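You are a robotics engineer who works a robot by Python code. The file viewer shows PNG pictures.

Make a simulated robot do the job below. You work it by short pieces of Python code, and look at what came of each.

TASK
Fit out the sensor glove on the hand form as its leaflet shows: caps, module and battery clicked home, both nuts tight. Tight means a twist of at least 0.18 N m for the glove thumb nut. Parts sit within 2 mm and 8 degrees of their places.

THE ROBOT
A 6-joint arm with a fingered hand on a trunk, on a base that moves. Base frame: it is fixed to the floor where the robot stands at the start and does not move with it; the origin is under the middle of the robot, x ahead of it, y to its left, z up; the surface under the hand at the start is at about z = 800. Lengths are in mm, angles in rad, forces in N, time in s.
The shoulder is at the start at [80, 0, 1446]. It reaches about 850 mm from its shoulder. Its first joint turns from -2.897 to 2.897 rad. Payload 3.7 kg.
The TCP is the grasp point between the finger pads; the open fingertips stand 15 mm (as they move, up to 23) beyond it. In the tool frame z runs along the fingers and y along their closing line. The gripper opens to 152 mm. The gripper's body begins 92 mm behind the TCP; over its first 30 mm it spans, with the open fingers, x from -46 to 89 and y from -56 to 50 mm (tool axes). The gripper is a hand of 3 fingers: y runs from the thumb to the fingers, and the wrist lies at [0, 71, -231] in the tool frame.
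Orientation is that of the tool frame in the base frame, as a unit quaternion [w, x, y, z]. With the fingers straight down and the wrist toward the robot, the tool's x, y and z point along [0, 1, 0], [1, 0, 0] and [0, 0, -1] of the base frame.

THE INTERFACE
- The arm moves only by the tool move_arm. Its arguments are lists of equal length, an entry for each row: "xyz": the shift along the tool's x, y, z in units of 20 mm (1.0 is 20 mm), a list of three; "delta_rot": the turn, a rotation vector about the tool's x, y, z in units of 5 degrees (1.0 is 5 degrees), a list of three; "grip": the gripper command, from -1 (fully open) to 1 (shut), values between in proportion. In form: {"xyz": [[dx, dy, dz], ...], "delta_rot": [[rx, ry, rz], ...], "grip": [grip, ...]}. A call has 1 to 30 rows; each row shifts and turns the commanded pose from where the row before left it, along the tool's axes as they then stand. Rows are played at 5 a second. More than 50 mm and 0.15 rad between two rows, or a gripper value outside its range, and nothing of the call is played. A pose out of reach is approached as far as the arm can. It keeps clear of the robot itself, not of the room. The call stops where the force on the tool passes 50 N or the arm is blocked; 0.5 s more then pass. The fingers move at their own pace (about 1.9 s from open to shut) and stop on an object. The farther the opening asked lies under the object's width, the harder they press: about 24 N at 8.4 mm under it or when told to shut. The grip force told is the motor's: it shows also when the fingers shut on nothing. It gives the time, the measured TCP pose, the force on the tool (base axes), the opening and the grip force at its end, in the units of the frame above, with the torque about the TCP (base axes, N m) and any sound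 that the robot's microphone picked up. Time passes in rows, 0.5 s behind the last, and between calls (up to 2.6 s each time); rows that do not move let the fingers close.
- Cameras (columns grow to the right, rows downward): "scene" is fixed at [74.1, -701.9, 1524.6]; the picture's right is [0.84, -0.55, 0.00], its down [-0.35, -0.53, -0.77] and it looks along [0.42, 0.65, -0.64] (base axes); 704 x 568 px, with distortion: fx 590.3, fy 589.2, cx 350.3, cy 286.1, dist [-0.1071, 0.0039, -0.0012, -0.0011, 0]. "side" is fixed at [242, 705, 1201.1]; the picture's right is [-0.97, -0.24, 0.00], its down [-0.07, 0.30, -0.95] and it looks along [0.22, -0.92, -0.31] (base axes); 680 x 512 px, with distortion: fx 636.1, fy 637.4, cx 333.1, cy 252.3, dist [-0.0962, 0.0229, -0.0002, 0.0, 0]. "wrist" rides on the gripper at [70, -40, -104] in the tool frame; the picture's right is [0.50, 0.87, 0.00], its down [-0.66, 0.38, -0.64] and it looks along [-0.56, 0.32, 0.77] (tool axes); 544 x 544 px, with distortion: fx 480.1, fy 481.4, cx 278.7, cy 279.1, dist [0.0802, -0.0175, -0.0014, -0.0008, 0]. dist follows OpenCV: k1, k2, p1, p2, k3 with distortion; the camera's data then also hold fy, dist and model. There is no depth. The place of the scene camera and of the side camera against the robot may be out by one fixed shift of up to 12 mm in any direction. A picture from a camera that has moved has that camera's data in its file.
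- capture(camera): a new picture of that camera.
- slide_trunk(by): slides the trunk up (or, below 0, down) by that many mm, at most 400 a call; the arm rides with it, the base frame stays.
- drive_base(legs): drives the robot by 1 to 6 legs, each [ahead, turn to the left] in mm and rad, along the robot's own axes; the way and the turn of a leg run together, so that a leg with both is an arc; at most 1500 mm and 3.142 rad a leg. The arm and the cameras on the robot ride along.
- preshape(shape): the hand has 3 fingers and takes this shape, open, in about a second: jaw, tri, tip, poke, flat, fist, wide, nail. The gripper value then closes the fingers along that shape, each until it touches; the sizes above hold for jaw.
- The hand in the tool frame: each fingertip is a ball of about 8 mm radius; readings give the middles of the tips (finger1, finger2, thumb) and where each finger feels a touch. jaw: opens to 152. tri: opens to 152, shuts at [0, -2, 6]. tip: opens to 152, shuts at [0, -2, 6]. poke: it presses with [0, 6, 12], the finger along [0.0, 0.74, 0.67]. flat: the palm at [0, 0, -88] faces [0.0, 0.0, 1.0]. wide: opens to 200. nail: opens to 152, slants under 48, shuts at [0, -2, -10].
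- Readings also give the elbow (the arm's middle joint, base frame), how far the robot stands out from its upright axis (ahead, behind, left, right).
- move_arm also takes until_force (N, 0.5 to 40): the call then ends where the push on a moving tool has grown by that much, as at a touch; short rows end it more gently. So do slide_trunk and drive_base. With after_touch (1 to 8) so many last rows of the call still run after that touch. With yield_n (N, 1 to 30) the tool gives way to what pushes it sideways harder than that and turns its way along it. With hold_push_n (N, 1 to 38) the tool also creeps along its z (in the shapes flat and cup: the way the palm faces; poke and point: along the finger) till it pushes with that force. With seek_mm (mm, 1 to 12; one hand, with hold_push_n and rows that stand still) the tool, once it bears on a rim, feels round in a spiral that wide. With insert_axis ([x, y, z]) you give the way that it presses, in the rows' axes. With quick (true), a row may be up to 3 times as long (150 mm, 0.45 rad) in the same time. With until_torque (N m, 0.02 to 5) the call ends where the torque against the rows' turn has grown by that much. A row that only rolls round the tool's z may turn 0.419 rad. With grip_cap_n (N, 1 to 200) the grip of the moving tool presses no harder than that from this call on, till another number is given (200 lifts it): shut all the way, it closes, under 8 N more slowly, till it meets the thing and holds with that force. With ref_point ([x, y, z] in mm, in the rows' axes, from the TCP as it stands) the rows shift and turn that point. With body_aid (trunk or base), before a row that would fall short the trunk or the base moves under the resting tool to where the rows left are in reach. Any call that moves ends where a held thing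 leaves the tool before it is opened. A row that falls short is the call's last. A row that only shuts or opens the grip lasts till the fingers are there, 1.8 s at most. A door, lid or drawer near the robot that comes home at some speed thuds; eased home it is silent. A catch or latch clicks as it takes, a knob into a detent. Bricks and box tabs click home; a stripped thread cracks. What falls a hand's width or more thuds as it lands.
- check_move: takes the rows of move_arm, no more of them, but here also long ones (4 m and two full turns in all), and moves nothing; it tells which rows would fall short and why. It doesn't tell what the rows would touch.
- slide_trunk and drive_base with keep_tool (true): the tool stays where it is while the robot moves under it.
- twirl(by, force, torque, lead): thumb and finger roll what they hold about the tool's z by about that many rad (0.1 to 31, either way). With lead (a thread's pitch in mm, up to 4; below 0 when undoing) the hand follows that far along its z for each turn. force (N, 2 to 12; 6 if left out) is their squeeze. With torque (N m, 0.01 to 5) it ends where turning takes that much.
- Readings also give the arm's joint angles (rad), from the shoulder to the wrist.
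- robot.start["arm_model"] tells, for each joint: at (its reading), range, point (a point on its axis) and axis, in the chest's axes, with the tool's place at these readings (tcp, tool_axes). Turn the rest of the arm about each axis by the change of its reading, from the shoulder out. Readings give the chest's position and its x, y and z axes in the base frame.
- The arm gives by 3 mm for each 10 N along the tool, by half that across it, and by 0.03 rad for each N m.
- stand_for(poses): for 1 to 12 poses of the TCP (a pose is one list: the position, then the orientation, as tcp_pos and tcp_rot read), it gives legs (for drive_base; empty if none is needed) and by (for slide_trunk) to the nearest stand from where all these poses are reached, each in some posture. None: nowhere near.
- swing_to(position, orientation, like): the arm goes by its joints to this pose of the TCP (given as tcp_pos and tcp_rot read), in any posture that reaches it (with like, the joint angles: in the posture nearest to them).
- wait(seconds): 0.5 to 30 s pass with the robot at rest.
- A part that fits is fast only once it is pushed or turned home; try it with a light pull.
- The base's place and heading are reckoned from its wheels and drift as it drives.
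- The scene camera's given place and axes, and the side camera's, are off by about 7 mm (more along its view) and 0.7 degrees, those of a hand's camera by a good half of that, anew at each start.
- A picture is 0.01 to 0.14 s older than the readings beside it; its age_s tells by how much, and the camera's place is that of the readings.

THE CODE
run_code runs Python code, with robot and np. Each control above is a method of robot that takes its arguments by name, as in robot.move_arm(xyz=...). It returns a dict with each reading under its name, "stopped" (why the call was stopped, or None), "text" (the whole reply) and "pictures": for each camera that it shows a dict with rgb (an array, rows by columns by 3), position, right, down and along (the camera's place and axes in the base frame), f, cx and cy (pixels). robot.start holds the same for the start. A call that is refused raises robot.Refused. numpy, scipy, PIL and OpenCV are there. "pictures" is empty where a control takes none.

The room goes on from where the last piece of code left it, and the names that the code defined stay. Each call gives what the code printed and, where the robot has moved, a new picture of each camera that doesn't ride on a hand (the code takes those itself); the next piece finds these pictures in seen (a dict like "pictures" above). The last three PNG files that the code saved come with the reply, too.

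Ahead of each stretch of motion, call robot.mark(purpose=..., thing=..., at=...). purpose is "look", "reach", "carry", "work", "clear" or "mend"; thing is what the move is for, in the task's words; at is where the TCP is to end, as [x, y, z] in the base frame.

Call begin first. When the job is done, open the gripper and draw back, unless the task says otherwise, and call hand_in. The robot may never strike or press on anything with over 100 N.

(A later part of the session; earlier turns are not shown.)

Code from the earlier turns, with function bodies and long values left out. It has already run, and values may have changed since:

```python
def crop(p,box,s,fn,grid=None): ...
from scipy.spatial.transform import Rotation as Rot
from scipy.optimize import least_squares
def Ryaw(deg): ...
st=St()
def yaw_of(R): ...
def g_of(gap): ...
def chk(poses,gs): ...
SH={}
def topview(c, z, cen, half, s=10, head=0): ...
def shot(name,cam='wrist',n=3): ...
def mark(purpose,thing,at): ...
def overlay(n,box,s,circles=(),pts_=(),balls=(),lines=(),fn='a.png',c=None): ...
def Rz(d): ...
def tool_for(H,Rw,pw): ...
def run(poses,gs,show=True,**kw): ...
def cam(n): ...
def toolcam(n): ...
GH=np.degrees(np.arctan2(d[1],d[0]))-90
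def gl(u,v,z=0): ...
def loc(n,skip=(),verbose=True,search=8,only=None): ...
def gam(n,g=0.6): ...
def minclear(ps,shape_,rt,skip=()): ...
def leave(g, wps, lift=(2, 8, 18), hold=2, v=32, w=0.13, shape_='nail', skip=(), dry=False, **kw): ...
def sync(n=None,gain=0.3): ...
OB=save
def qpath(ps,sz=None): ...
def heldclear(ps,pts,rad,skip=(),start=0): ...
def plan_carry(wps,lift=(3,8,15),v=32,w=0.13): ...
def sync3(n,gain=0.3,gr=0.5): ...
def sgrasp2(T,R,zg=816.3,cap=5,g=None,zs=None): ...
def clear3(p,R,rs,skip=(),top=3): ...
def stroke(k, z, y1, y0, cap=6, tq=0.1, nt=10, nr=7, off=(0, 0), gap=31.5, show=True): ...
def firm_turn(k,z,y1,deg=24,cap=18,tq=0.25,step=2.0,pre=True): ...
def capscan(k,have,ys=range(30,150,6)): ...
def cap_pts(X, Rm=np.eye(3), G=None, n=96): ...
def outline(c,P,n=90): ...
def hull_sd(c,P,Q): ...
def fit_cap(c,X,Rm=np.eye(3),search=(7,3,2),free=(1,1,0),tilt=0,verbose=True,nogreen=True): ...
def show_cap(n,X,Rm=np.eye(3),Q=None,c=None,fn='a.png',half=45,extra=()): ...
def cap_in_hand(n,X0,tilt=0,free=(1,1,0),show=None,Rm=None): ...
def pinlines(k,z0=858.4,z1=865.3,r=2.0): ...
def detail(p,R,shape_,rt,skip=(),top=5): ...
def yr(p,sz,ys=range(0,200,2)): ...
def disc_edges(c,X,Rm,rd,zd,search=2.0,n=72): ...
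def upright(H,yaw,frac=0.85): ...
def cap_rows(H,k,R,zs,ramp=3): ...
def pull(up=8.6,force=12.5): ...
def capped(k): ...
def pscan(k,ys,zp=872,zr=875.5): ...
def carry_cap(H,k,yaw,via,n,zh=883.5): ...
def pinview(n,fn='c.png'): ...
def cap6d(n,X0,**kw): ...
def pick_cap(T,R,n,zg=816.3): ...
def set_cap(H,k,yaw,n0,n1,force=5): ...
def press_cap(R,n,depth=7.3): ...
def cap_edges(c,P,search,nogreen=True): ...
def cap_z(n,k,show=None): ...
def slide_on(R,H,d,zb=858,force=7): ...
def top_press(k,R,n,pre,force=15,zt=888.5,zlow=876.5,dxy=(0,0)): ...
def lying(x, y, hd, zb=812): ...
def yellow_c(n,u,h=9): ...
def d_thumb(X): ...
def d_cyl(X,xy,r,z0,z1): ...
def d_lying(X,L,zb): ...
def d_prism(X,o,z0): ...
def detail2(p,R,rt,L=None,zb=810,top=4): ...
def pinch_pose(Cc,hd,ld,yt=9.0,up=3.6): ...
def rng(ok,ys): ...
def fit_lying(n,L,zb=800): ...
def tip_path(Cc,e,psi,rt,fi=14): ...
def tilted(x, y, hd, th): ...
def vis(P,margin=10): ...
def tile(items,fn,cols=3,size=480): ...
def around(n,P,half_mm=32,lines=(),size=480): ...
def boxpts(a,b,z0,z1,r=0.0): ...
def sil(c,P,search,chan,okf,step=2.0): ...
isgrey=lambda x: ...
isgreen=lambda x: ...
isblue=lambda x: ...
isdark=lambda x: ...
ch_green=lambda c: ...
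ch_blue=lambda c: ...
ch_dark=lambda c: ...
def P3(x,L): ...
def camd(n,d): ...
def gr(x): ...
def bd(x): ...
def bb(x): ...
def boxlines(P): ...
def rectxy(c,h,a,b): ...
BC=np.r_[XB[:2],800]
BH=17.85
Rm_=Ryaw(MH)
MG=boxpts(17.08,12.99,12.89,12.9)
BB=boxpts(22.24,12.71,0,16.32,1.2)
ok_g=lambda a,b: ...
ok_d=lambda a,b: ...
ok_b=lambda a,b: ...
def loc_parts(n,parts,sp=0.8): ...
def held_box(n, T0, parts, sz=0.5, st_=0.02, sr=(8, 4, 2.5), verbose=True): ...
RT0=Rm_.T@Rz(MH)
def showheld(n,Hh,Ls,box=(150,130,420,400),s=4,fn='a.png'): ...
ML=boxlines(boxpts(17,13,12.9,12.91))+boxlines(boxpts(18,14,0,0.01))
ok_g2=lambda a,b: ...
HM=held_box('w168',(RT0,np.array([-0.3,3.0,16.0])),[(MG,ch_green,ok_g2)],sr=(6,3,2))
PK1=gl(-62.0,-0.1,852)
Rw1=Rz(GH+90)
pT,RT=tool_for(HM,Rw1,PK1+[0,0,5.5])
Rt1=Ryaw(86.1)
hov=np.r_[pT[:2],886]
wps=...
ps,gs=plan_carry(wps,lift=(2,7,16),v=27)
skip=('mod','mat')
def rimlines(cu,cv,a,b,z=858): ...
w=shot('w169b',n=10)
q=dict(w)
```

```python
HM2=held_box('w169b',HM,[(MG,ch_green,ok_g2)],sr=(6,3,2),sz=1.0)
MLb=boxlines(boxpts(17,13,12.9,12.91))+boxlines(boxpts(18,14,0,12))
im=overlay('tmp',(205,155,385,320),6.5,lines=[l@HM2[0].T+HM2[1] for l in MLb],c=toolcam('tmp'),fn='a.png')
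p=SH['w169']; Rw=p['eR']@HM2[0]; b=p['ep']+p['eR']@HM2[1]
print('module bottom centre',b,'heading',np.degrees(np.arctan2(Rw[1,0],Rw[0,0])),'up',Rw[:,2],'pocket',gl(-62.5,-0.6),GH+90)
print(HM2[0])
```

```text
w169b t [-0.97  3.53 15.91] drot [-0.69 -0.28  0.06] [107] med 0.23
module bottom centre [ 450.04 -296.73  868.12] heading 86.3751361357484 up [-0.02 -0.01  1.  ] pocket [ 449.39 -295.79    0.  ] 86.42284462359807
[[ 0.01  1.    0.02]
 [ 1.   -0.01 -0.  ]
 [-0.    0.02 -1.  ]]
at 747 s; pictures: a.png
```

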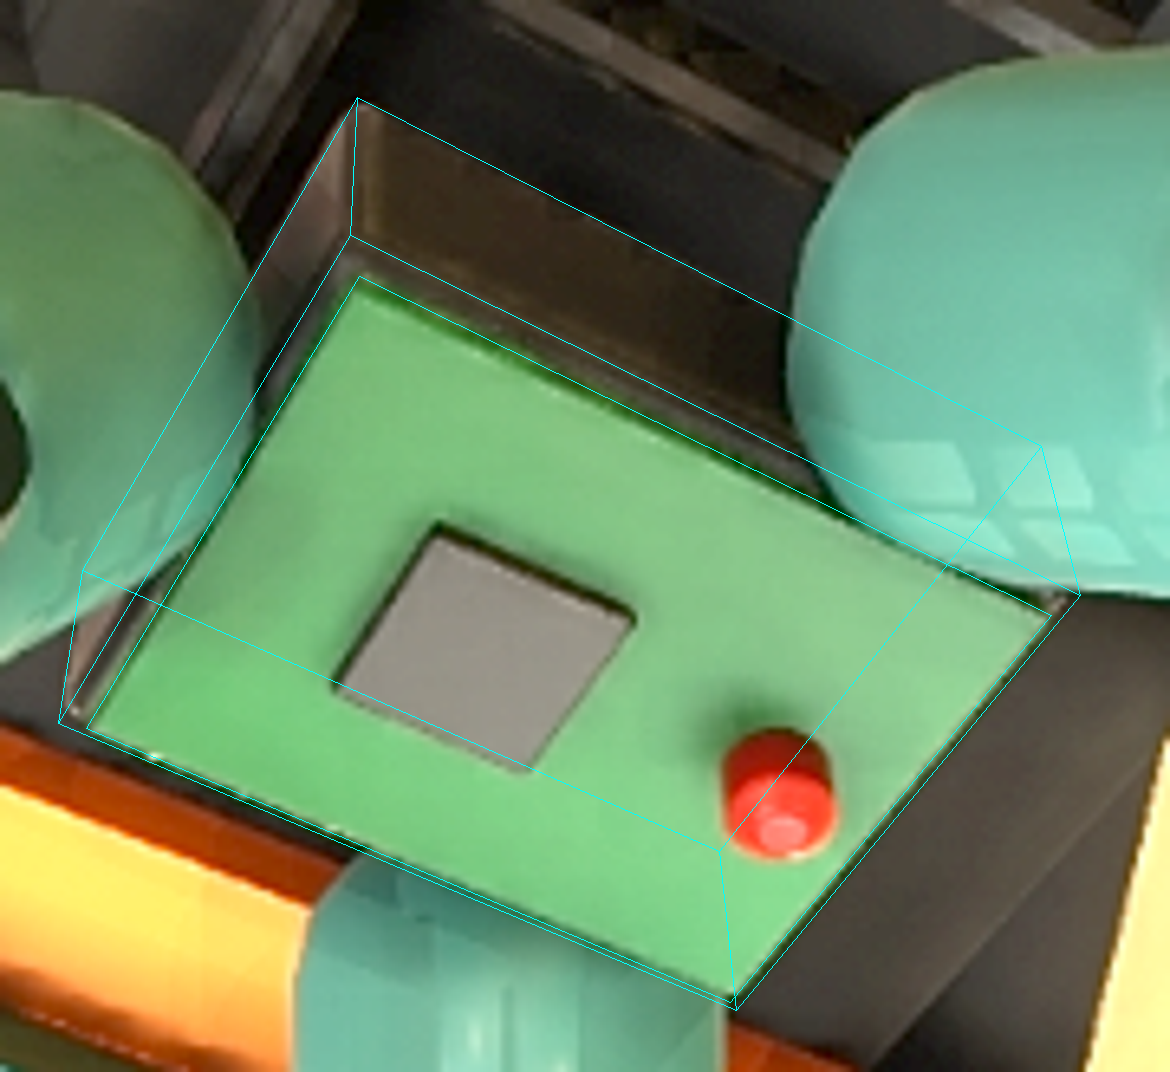

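```python
HM=HM2; sync3('w169',gain=0.4); 
Rt1=Ryaw(86.1)
tg=gl(-62.3,-0.35); T=tg-Rt1@HM[1]; print(T,st.cp)
ps=[(np.r_[T[:2],z],Rt1) for z in (883.5,880.5,878,876.2,874.8,873.5,872.3,871.2,870.2)]
mark('carry','module',np.r_[T[:2],873])
r=run(ps,[1]*len(ps),until_force=3)
w=shot('w170',n=6); loc('w170')
HM3=held_box('w170',HM,[(MG,ch_green,ok_g2)],sr=(6,3,2),sz=1.0)
def bright(n,top=110.):
    q=dict(SH[n]); q['rgb']=(255*np.clip(SH[n]['rgb']/top,0,1)**0.7).astype(np.uint8); SH['tmp']=q
bright('w170'); p=SH['w170']; print('module bottom',p['ep']+p['eR']@HM3[1],gl(-62,-0.1))
im=overlay('tmp',(200,120,390,320),5.5,lines=rimlines(-62,-0.1,17.25,21.35)+rimlines(-113.6,0,25.3,16.2),fn='a.png')
topview(cam('tmp'),858,gl(-80,0)[:2],(35,30),14,head=GH).save('c.png')
```

```text
seen-aim [-0.47 -1.19 -1.71]
[ 448.4  -299.01   15.91] [ 449.09 -299.57  885.03]
t 748.8 p [ 448.33 -298.    873.08] yaw 86.17 tilt [ 0.11 -0.12] | rd-cmd [0.11 0.43 3.4 ] fk-cmd [-0.26  1.6   2.35] dR [ 0.11 -0.12  0.07]
   F [0.1, 0.4, -0.3] M [-0.04, 0.02, 0.0] gap 30.9 ff 7.3 stop stopped in row 9: the force on the tool changed by as much as was asked; the commanded pose now lies on the row's line, as far along as the tool got q [-0.243, -0.136, 0.0, 1.726, -0.653, -1.335, -1.897] trunk 1476.1
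   tips [[20.8, 10.7, 5.3], [-19.9, 12.7, 4.3], [-0.1, -21.1, 5.3]]
   >> touch: [[14.2, 12.1, 5.5], [-14.0, 12.0, 5.7], [-0.1, -14.8, 5.5]]
   >> stopped in row 9: the force on the tool changed by as much as was asked; the commanded pose now lies on the row's line, as far along as the tool got
   (resync)
w170 pose [ 447.62 -298.75  872.59] yaw 86.11 d [-0.71 -0.76 -0.48] [ 0.04  0.02 -0.05] | ep-cmd [-0.71 -0.76 -0.48] rms 0.34 []
   used ['gp2', 'gp3']
w170 t [-0.86  3.34 15.74] drot [ 0.33 -0.43 -0.3 ] [99] med 0.23
module bottom [ 448.73 -295.43  856.87] [ 449.92 -295.32    0.  ]
at 749 s; pictures: scene, side, a.png, c.png
```

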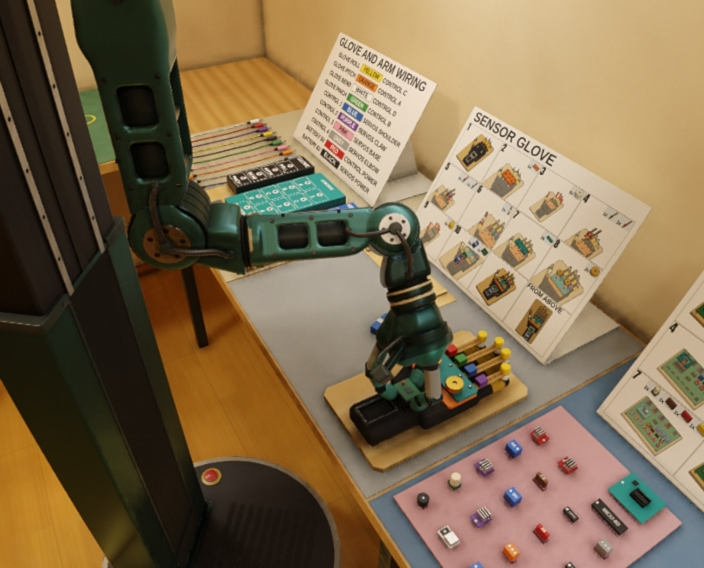

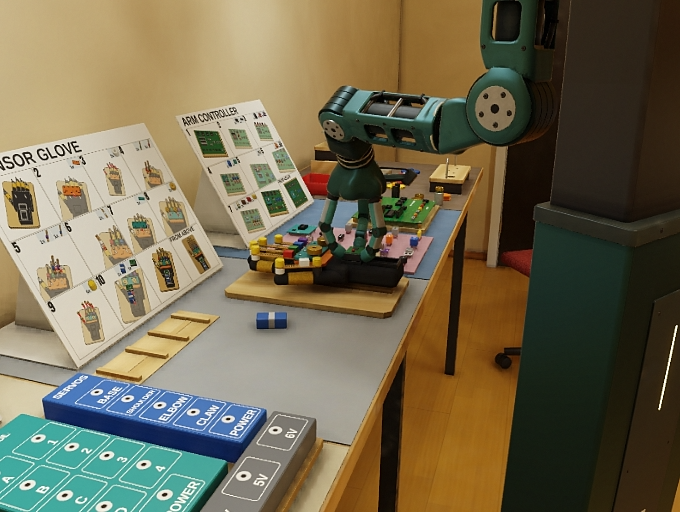

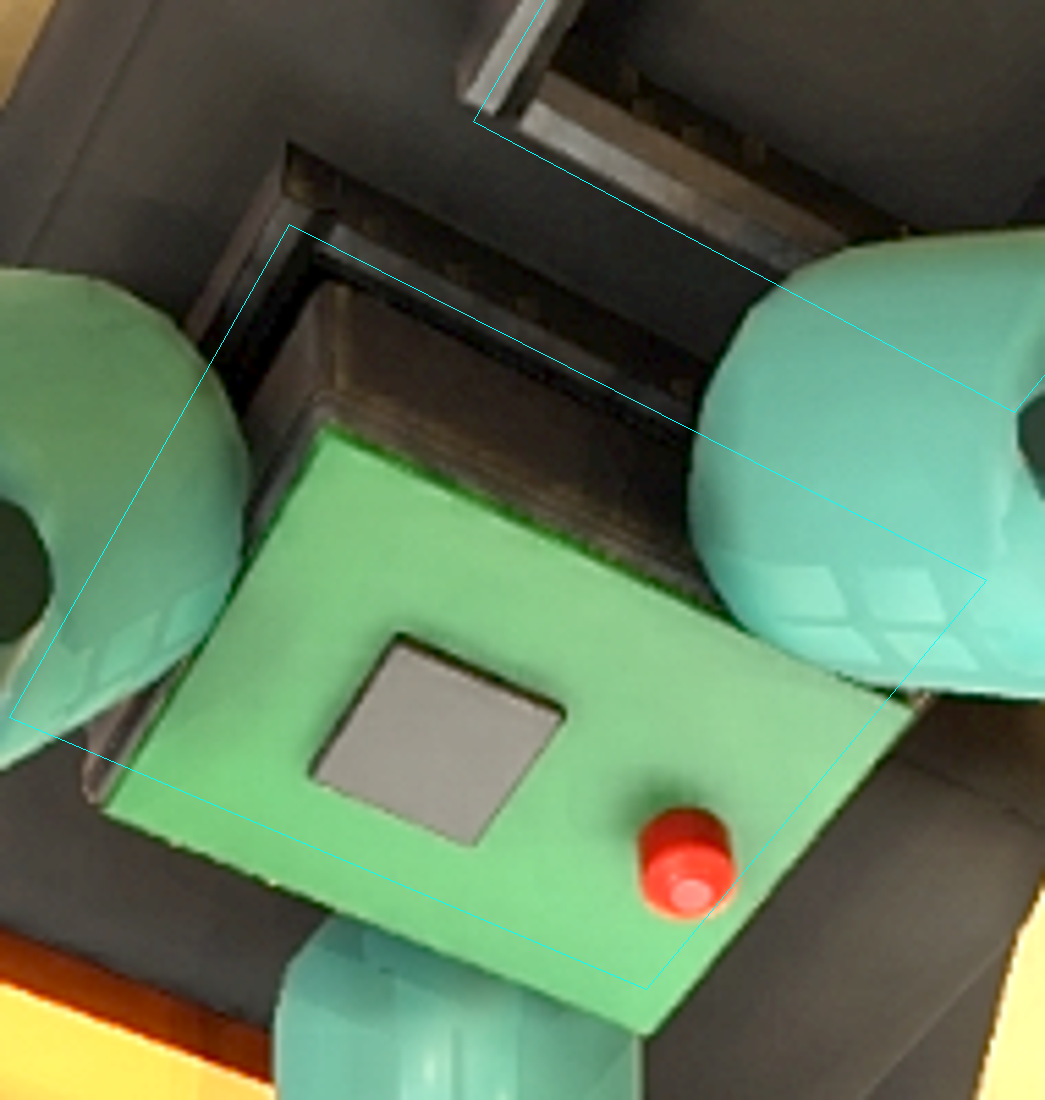

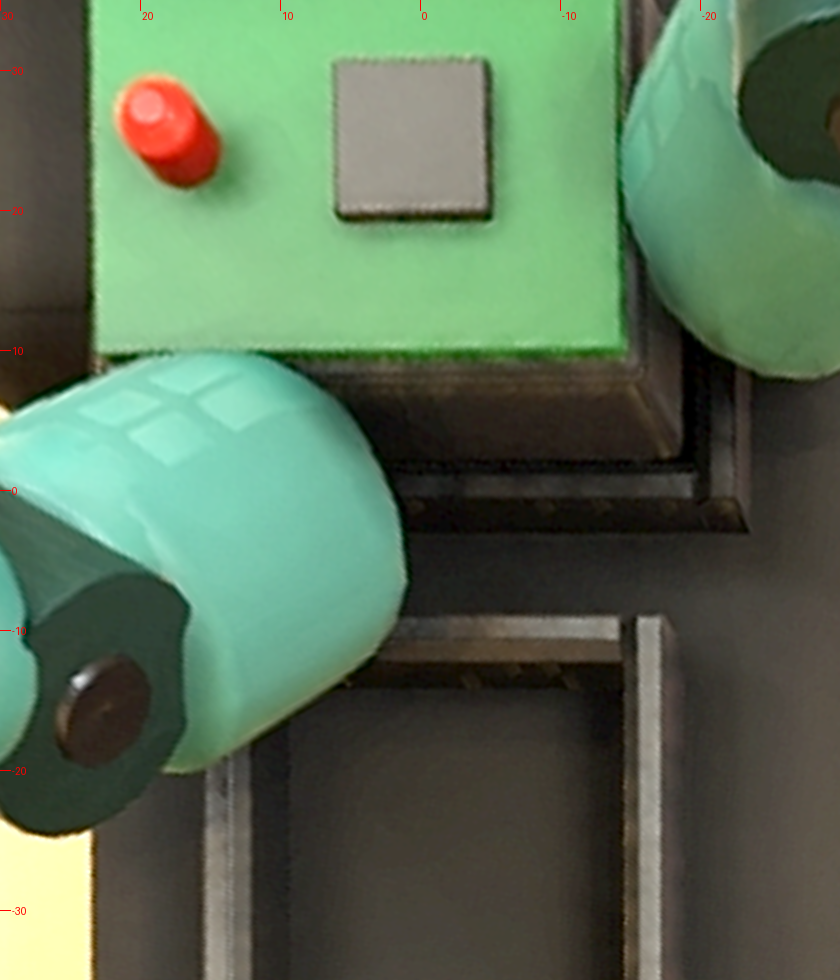

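```python
sync(); st.cR=Rt1.copy(); p0=st.cp.copy(); print(p0)
g=g_of(38); top=np.r_[gl(-62.3,-0.4)[:2],888]
mark('clear','module',top)
ps=[(p0,Rt1)]*4+[(p0+[0,0,2.5],Rt1),(p0+[0,0,8],Rt1),(np.r_[(p0[:2]+top[:2])/2,885.5],Rt1),(top,Rt1)]
r=run(ps,[g]*len(ps),until_force=8)
w=shot('w171',n=6); loc('w171'); bright('w171')
MLw=[l@Rz(GH+90).T+gl(-62.3,-0.4,852) for l in MLb]
im=overlay('tmp',(190,90,400,310),5,lines=rimlines(-62.3,-0.4,17.25,21.35)+MLw[:12],fn='a.png')
```

```text
[ 448.62 -298.5   873.05]
t 751.4 p [ 448.94 -294.82  887.78] yaw 86.17 tilt [ 0.11 -0.12] | rd-cmd [-0.84  1.32  0.1 ] fk-cmd [-0.48  0.26 -0.55] dR [ 0.11 -0.12  0.07]
   F [0.1, -0.3, -0.7] M [0.02, 0.0, 0.06] gap 38.7 ff 0.1 stop None q [-0.253, -0.141, 0.0, 1.787, -0.649, -1.384, -1.923] trunk 1476.1
   tips [[23.7, 13.8, 5.7], [-22.6, 12.6, 6.4], [-0.3, -26.1, 6.0]]
w171 pose [ 448.64 -296.21  886.27] yaw 86.01 d [-0.3  -1.4  -1.51] [ 0.12  0.06 -0.16] | ep-cmd [-0.96 -0.61 -1.73] rms 0.48 []
   used ['gp2', 'gp3', 'gp4']
at 751 s; pictures: scene, side, a.png
```

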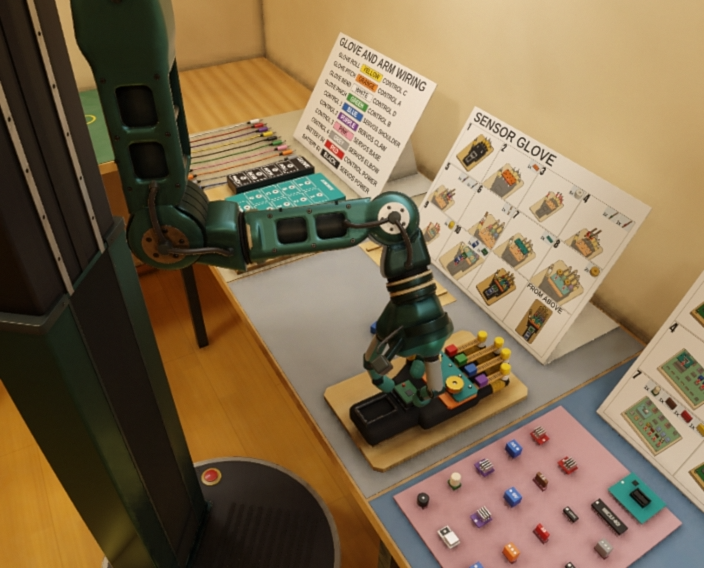

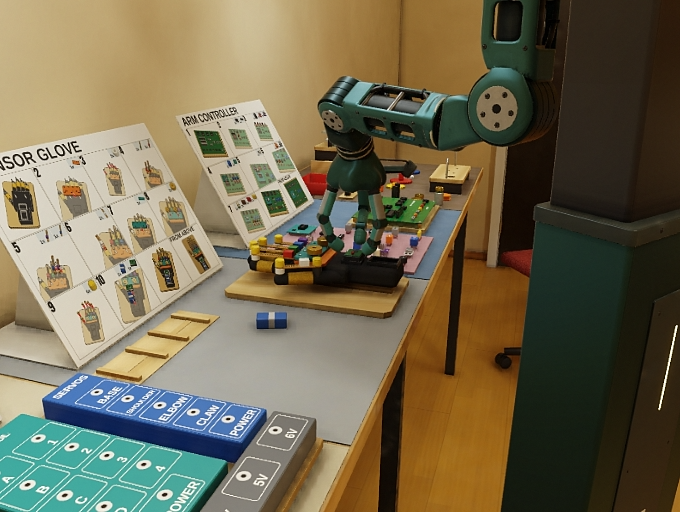

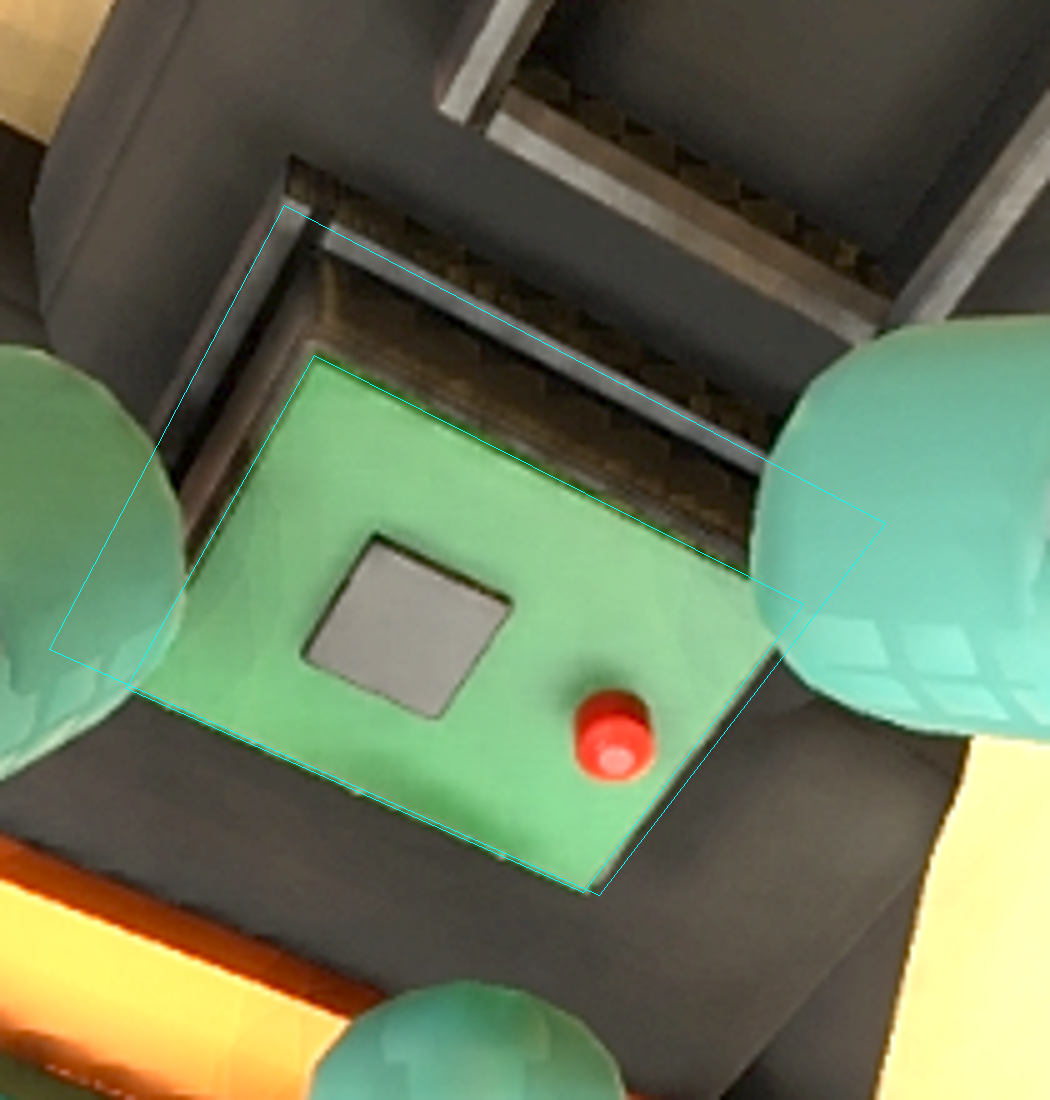

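```python
def part_z(n,P,cen,head,ch,ok,free=(0,0,1,1,1,0),sr=(5,3,2),z0=852):
    c=cam(n); x=np.zeros(6); fr=np.array(free,bool)
    def g(x): return (P@(Rot.from_rotvec(x[3:]/20).as_matrix()@Rz(head)).T)+np.r_[cen[:2],z0]+x[:3]
    for s_ in sr:
        Q=sil(c,g(x),s_,ch,ok)
        r=least_squares(lambda x:np.r_[hull_sd(c,g(x),Q),x*np.where(fr,0.1,30)],x,loss='cauchy',f_scale=0.5); x=r.x
    print(n,'bottom z %.2f'%(z0+x[2]),'dxy',x[:2],'rot',np.degrees(x[3:]/20),len(Q),'med %.2f'%np.median(np.abs(r.fun[:-6]))); return x
part_z('w171',MG,gl(-62.4,-0.6),GH+90,ch_green,ok_g2)
sync3('w171'); base=gl(-62.3,-2.2)
mark('work','module',base+[0,0,880])
ps=[(base+[0,0,888],Rt1)]*3+[(base+[0,0,z],Rt1) for z in (886,884,882.3,880.8,879.3,877.8,876.3,874.8,873.3,871.8,870.3)]
r=run(ps,[1]*len(ps),until_force=18,grip_cap_n=14)
w=shot('w172'); crop(w,(100,50,460,410),2.8,'a.png')
```

```text
w171 bottom z 852.23 dxy [0.   0.18] rot [-0.23 -0.61 -0.03] 127 med 0.24
seen-aim [-0.93 -0.62 -1.77]
t 754.6 p [ 450.08 -296.63  881.84] yaw 86.17 tilt [-0.12 -0.11] | rd-cmd [ 0.34  1.   12.7 ] fk-cmd [ 0.83  0.54 10.38] dR [-0.12 -0.11  0.07]
   F [-1.1, 0.6, 3.5] M [0.0, 0.02, 0.03] gap 0.0 ff 14.4 stop stopped in row 14: the force on the tool changed by as much as was asked; the commanded pose now lies on the row's line, as far along as the tool got q [-0.251, -0.136, 0.0, 1.759, -0.653, -1.363, -1.909] trunk 1475.3
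   tips [[6.2, 3.1, 6.9], [-5.9, 3.8, 7.3], [0.2, -7.0, 6.4]]
   >> heard: snap
   >> stopped in row 14: the force on the tool changed by as much as was asked; the commanded pose now lies on the row's line, as far along as the tool got
   (resync)
at 755 s; pictures: scene, side, a.png
```

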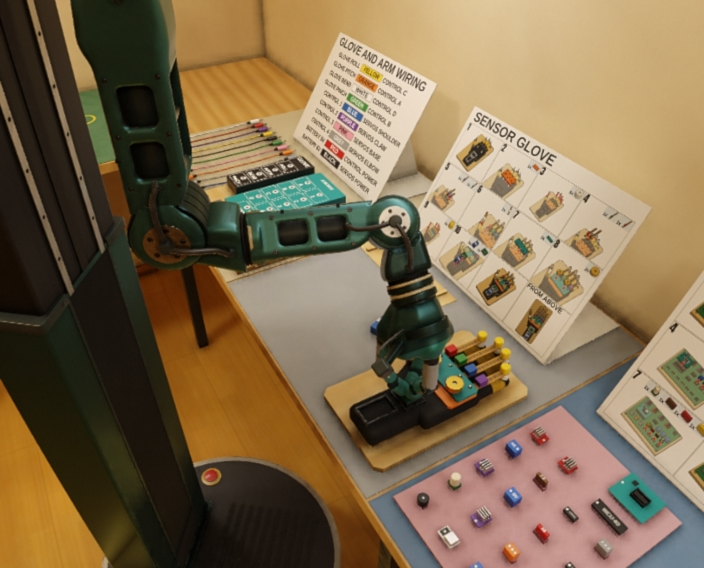

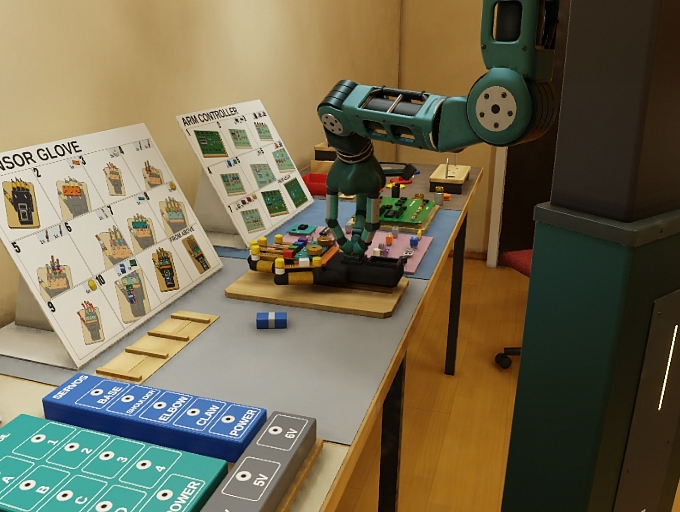

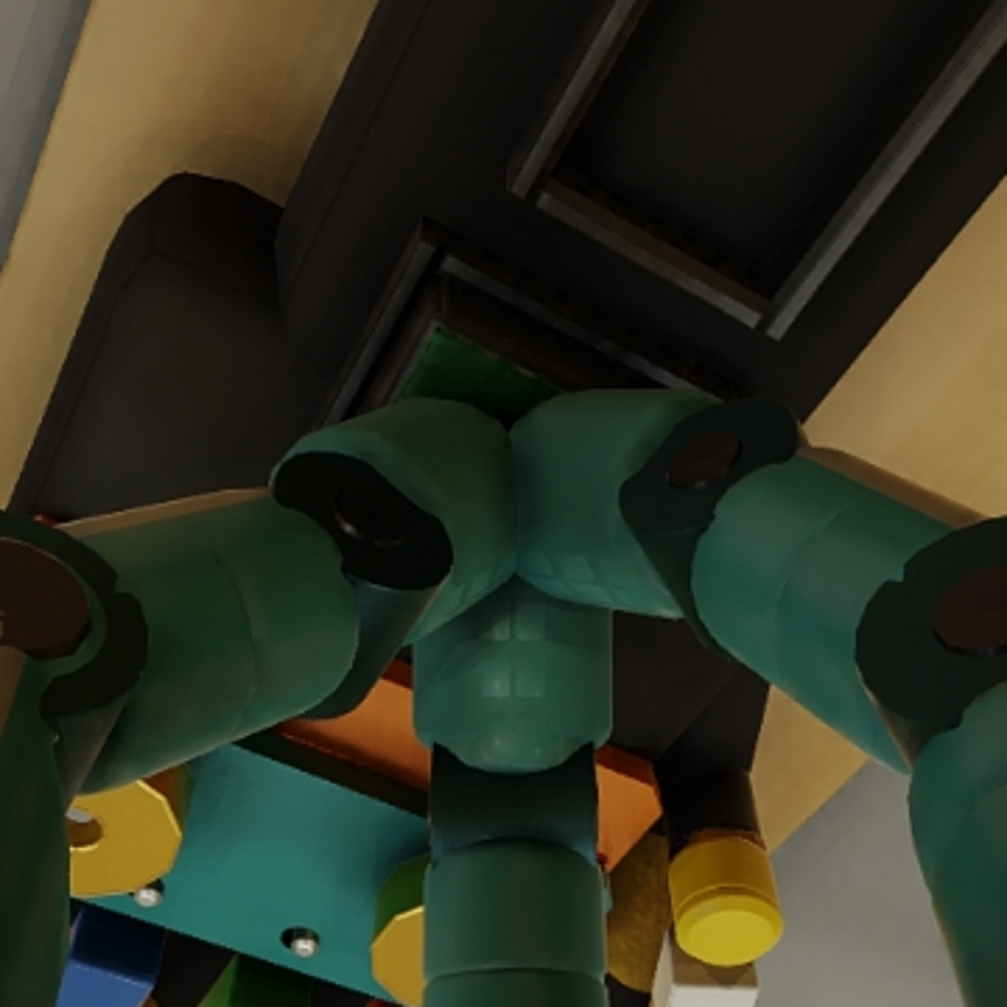

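```python
OB['mod']=('p',rectxy(gl(-62.2,-0.3),GH+90,18,14),0,865); OB['led']=('c',gl(-62.2,11.2)[:2],2.5,871)
OB['batt']=('p',rectxy(BC,BH,22.5,13),0,816.8); OB['pk2']=('p',rectxy(gl(-113.8,-0.2),GH,25.8,16.3),0,858)
yb=BH+120; Rb=Ryaw(yb); ax=Rz(BH)[:,0]
TB=BC-8.0*ax+[0,0,18.7]
print(TB,[detail(TB,Rb,'jaw',r_,skip=('mat',),top=3) for r_ in (22,29)])
HB0=(Rb.T@Rz(BH),Rb.T@(BC+0.8*ax-TB))
pB,RB=tool_for(HB0,Rz(GH),gl(-113.8,-0.2,854)); print(pB,yaw_of(RB),[detail(pB,RB,'jaw',r_,skip=('mat',),top=4) for r_ in (22,25.5)])
print(qpath([(TB,Rb),(TB+[0,0,60],Rb),(np.array([470,-200,900.]),Ryaw(127)),(pB+[0,0,20],RB),(pB,RB),(gl(-113.8,0,880),RB)]).round(2))
sync(); st.cR=Rt1.copy(); print(st.cp)
gb=g_of(42)
wps=[(np.array([468,-250,915.]),Ryaw(98),0.8),(np.array([515,-145,892.]),Ryaw(130),gb),(np.r_[TB[:2],848],Rb,gb)]
leave(1.0,wps,lift=(3,9,18),hold=0,shape_='jaw',skip=('mod','led','mat'),dry=True)
```

```text
[ 530.1  -119.81  818.7 ] [[(-2.4, 'batt', 14), (40.4, 'thumb', 18), (43.7, 'board', 16)], [(3.6, 'batt', 14), (38.0, 'thumb', 18), (39.6, 'board', 16)]]
[ 389.43 -291.64  872.7 ] 116.42284462359805 [[(-0.4, 'pk2', 14), (4.7, 'wrist', 7), (22.2, 'pk1', 8), (22.9, 'mod', 15)], [(1.3, 'pk2', 7), (4.7, 'wrist', 7), (21.3, 'pk1', 7), (22.3, 'mod', 15)]]
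[[-0.88 -0.1   0.    1.48 -0.64 -1.01 -1.99  0.    1.  ]
 [-0.88 -0.14  0.    1.75 -0.57 -1.2  -2.14  0.    0.81]
 [-0.56 -0.29  0.    1.96 -0.51 -1.19 -2.29  0.    0.6 ]
 [ 0.01 -0.37  0.    1.99 -0.29 -0.98 -2.67  0.    0.33]
 [ 0.01 -0.36  0.    1.91 -0.31 -0.91 -2.65  0.    0.35]
 [-0.02 -0.35  0.    1.93 -0.32 -0.95 -2.62  0.    0.38]]
[ 449.72 -297.18  881.7 ]
13 every row is in reach ((9.2, 'pk1'), 0)
at 755 s; pictures: scene, side
```

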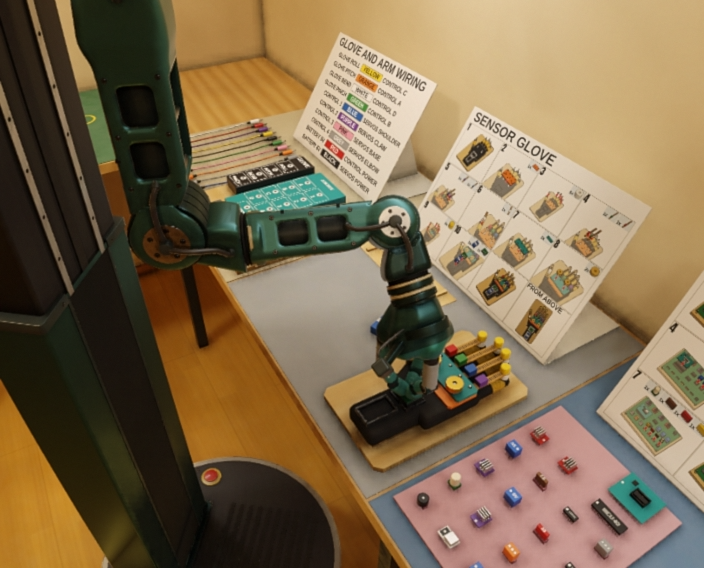

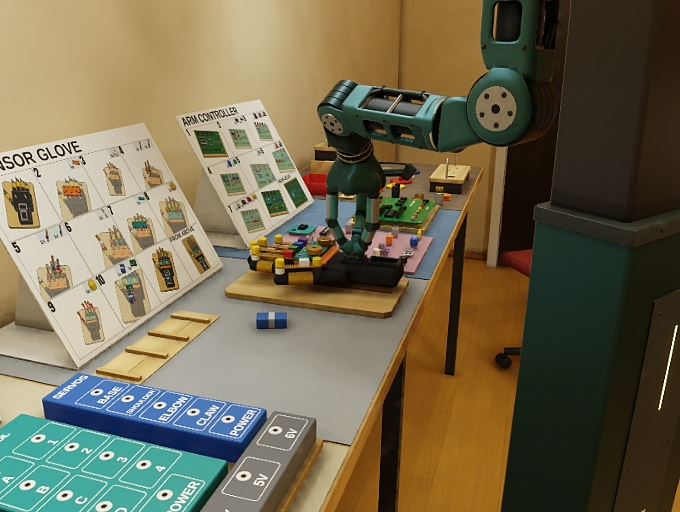

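```python
mark('reach','battery',TB)
r=leave(1.0,wps,lift=(3,9,18),hold=0,shape_='jaw',skip=('mod','led','mat'),grip_cap_n=8)
w=shot('w173')
loc_parts('w173',[(P3(np.r_[BC[:2],BH],BB),ch_blue,ok_b)])
im=overlay('w173',(0,0,544,544),2,lines=boxlines(P3(np.r_[BC[:2],BH],boxpts(22.5,13,0,16.8))))
```

```text
13 every row is in reach ((9.2, 'pk1'), 0)
t 757.6 p [ 530.09 -117.02  846.25] yaw 137.78 tilt [-0.51  0.03] | rd-cmd [ 1.17  3.48 -1.7 ] fk-cmd [-1.18  2.1  -1.8 ] dR [-0.51  0.03 -0.07]
   F [-0.5, 0.1, 0.8] M [-0.03, -0.01, -0.02] gap 43.4 ff 0.0 stop None q [-0.892, -0.119, 0.0, 1.607, -0.613, -1.105, -2.054] trunk 1476.2
   tips [[25.9, 14.4, 6.0], [-26.0, 15.1, 6.6], [0.0, -28.7, 5.4]]
w173 ep [ 529.76 -118.01  847.52] yaw 137.76 d [-0.34 -0.99  1.26] [ 0.01  0.01 -0.02] ep-cmd [-0.34  1.8  -0.48] [94] med 0.242210701177612
at 758 s; pictures: scene, side, a.png
```

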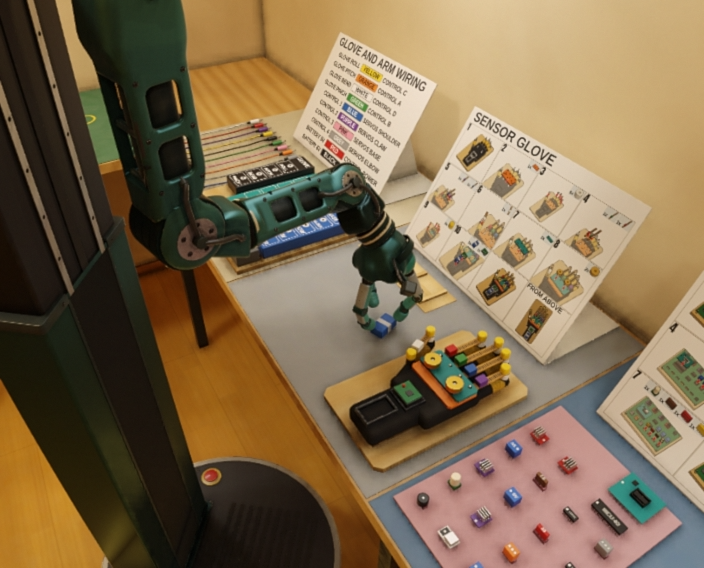

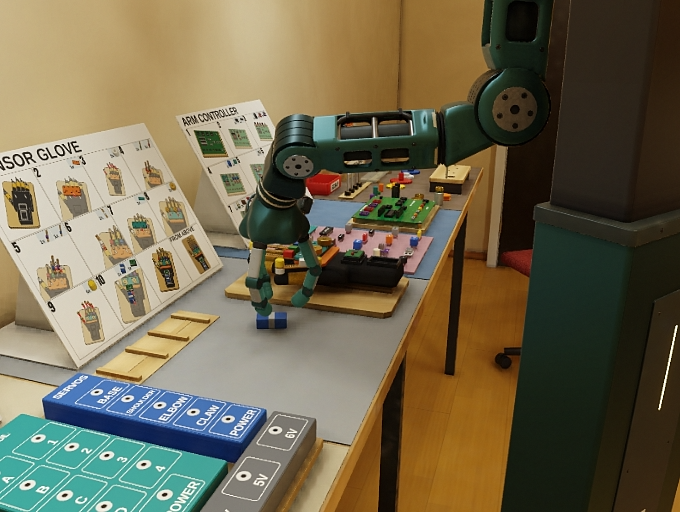

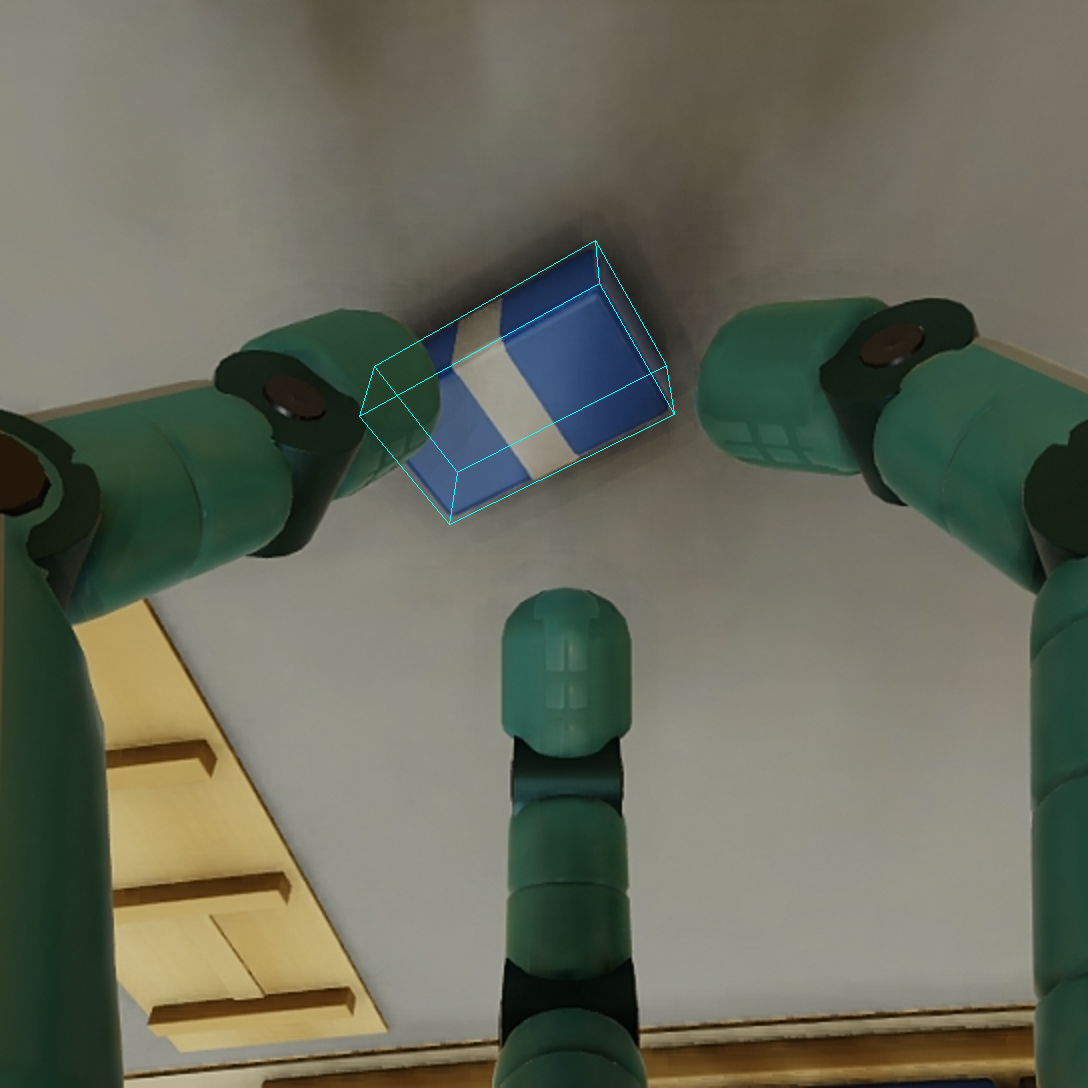

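```python
sync3('w173',gain=0.35)
r=sgrasp2(TB,Rb,zg=818.5,cap=8,zs=[844.5,837,830,824,820,818.5])
w=shot('w174')
HB=held_box('w174',(HB0[0],np.r_[HB0[1][:2],st.p[2]-800]),[(BB,ch_blue,ok_b)],sr=(10,5,2.5))
BL=boxlines(boxpts(22.5,13,0,16.8))
im=showheld('w174',HB,BL,box=(140,130,420,400))
```

```text
seen-aim [0.57 1.6  0.27]
t 760.6 p [ 529.84 -119.26  819.03] yaw 138.19 tilt [-0.06 -0.15] | rd-cmd [0.13 0.49 1.1 ] fk-cmd [-0.65  0.62 -0.03] dR [-0.06 -0.15  0.34]
   F [0.4, -0.3, 0.1] M [0.04, -0.03, -0.03] gap 28.2 ff 6.4 stop None q [-0.881, -0.101, 0.0, 1.48, -0.642, -1.002, -1.991] trunk 1476.2
   tips [[16.8, 9.8, 4.9], [-19.7, 11.8, 5.7], [-0.5, -21.0, 6.6]]
   >> mean force: [0.08, -0.14, 0.39]
   >> touch: [[12.2, 7.1, 4.1], [-17.3, 6.8, 6.3], [-3.3, -15.7, 5.9]]
w174 t [-9.37 -2.65 20.18] drot [-0.2   0.44  1.14] [53] med 0.21
at 761 s; pictures: scene, side, a.png
```

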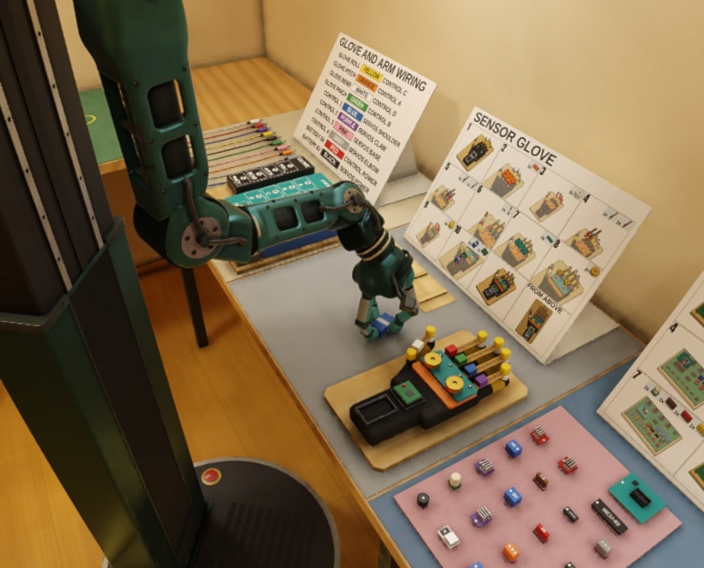

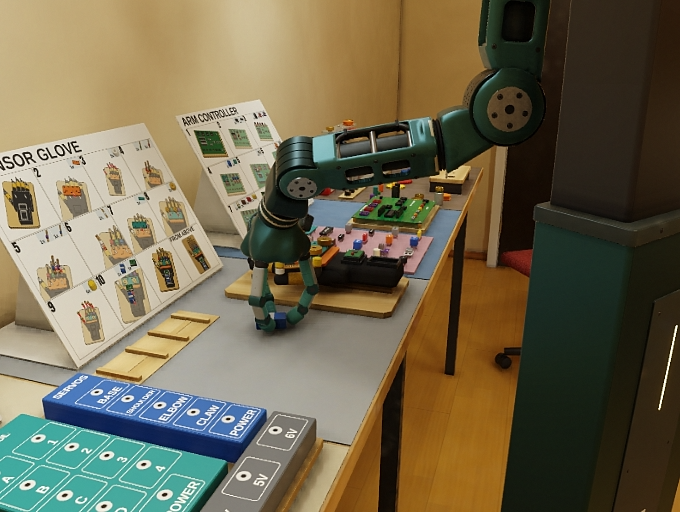

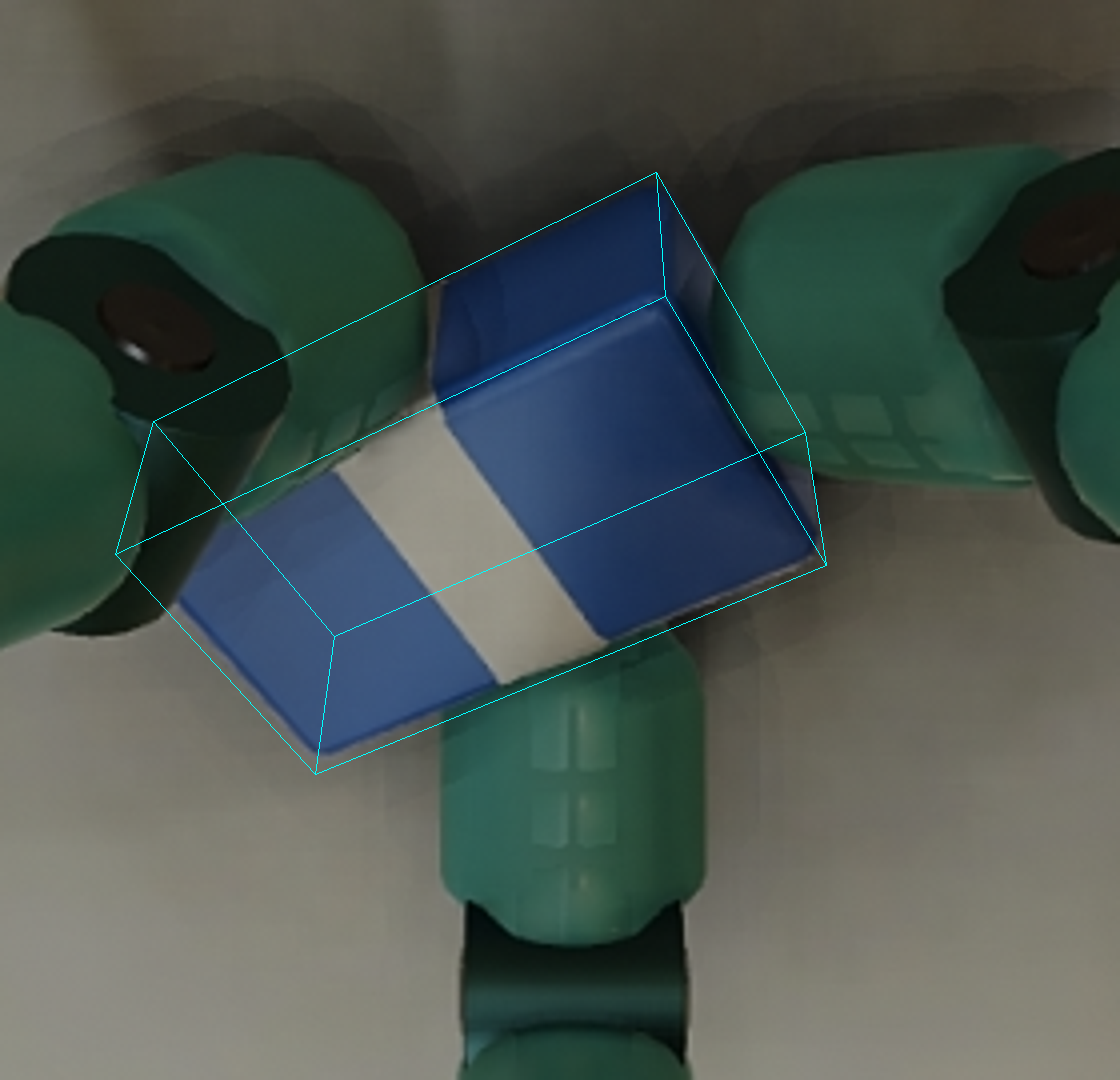

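```python
viewsb=['w60','w61','w82','w83','w144','w147','w148','w155','w0','w165','w167','w168','w173']
for rr in (1.2,2.0):
    x=np.r_[BC[:2],BH,22.4,12.9,16.5,0,np.zeros(3*len(viewsb))]
    def bb(x): return P3(x,boxpts(x[3],x[4],0,x[5],rr))
    for sr in (4,2.5):
        E=[sil(camd(n,x[7+3*i:10+3*i]),bb(x),sr,ch_blue,ok_b) for i,n in enumerate(viewsb)]
        f=lambda x:np.r_[np.concatenate([hull_sd(camd(n,x[7+3*i:10+3*i]),bb(x),E[i]) for i,n in enumerate(viewsb) if len(E[i])]),x[7:]*0.8,x[6]]
        r=least_squares(f,x,loss='cauchy',f_scale=0.6); x=r.x
    print(rr,x[:6].round(2),r.cost)
ok_b2=lambda a,b:isblue(a) and not isblue(b)
BB2=boxpts(x[3],x[4],0,x[5],2.0)
for z in (18.5,19.3):
    HB=held_box('w174',(HB0[0],np.array([-8.3,-3.1,z])),[(BB2,ch_blue,ok_b2)],sr=(6,4,2.5),sz=0.05,st_=0.01)
HB=held_box('w174',(HB0[0],np.array([-8.3,-3.1,18.8])),[(BB2,ch_blue,ok_b2)],sr=(6,4,2.5),sz=0.2,st_=0.01)
im=showheld('w174',HB,boxlines(boxpts(22.5,13,0,16.5)),box=(140,130,420,400))
pB,RB=tool_for(HB,Rz(GH),gl(-113.8,-0.2,854)); print(pB,yaw_of(RB),np.degrees(Rot.from_matrix(RB@Ryaw(yaw_of(RB)).T).as_rotvec()))
```

```text
1.2 [ 537.8  -117.32   17.85   22.21   12.72   16.28] 29.014320230368856
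2.0 [ 537.85 -117.32   17.81   22.26   12.84   16.87] 29.039169540205204
w174 t [-7.71 -3.41 18.53] drot [0.95 0.12 1.91] [108] med 0.24
w174 t [-8.07 -3.22 18.94] drot [ 0.39 -0.3   1.91] [108] med 0.18
w174 t [-7.93 -3.3  18.79] drot [ 0.74 -0.18  1.96] [107] med 0.24
[ 389.84 -293.25  872.85] 118.37749306778493 [0.58 0.51 0.  ]
at 761 s; pictures: a.png
```

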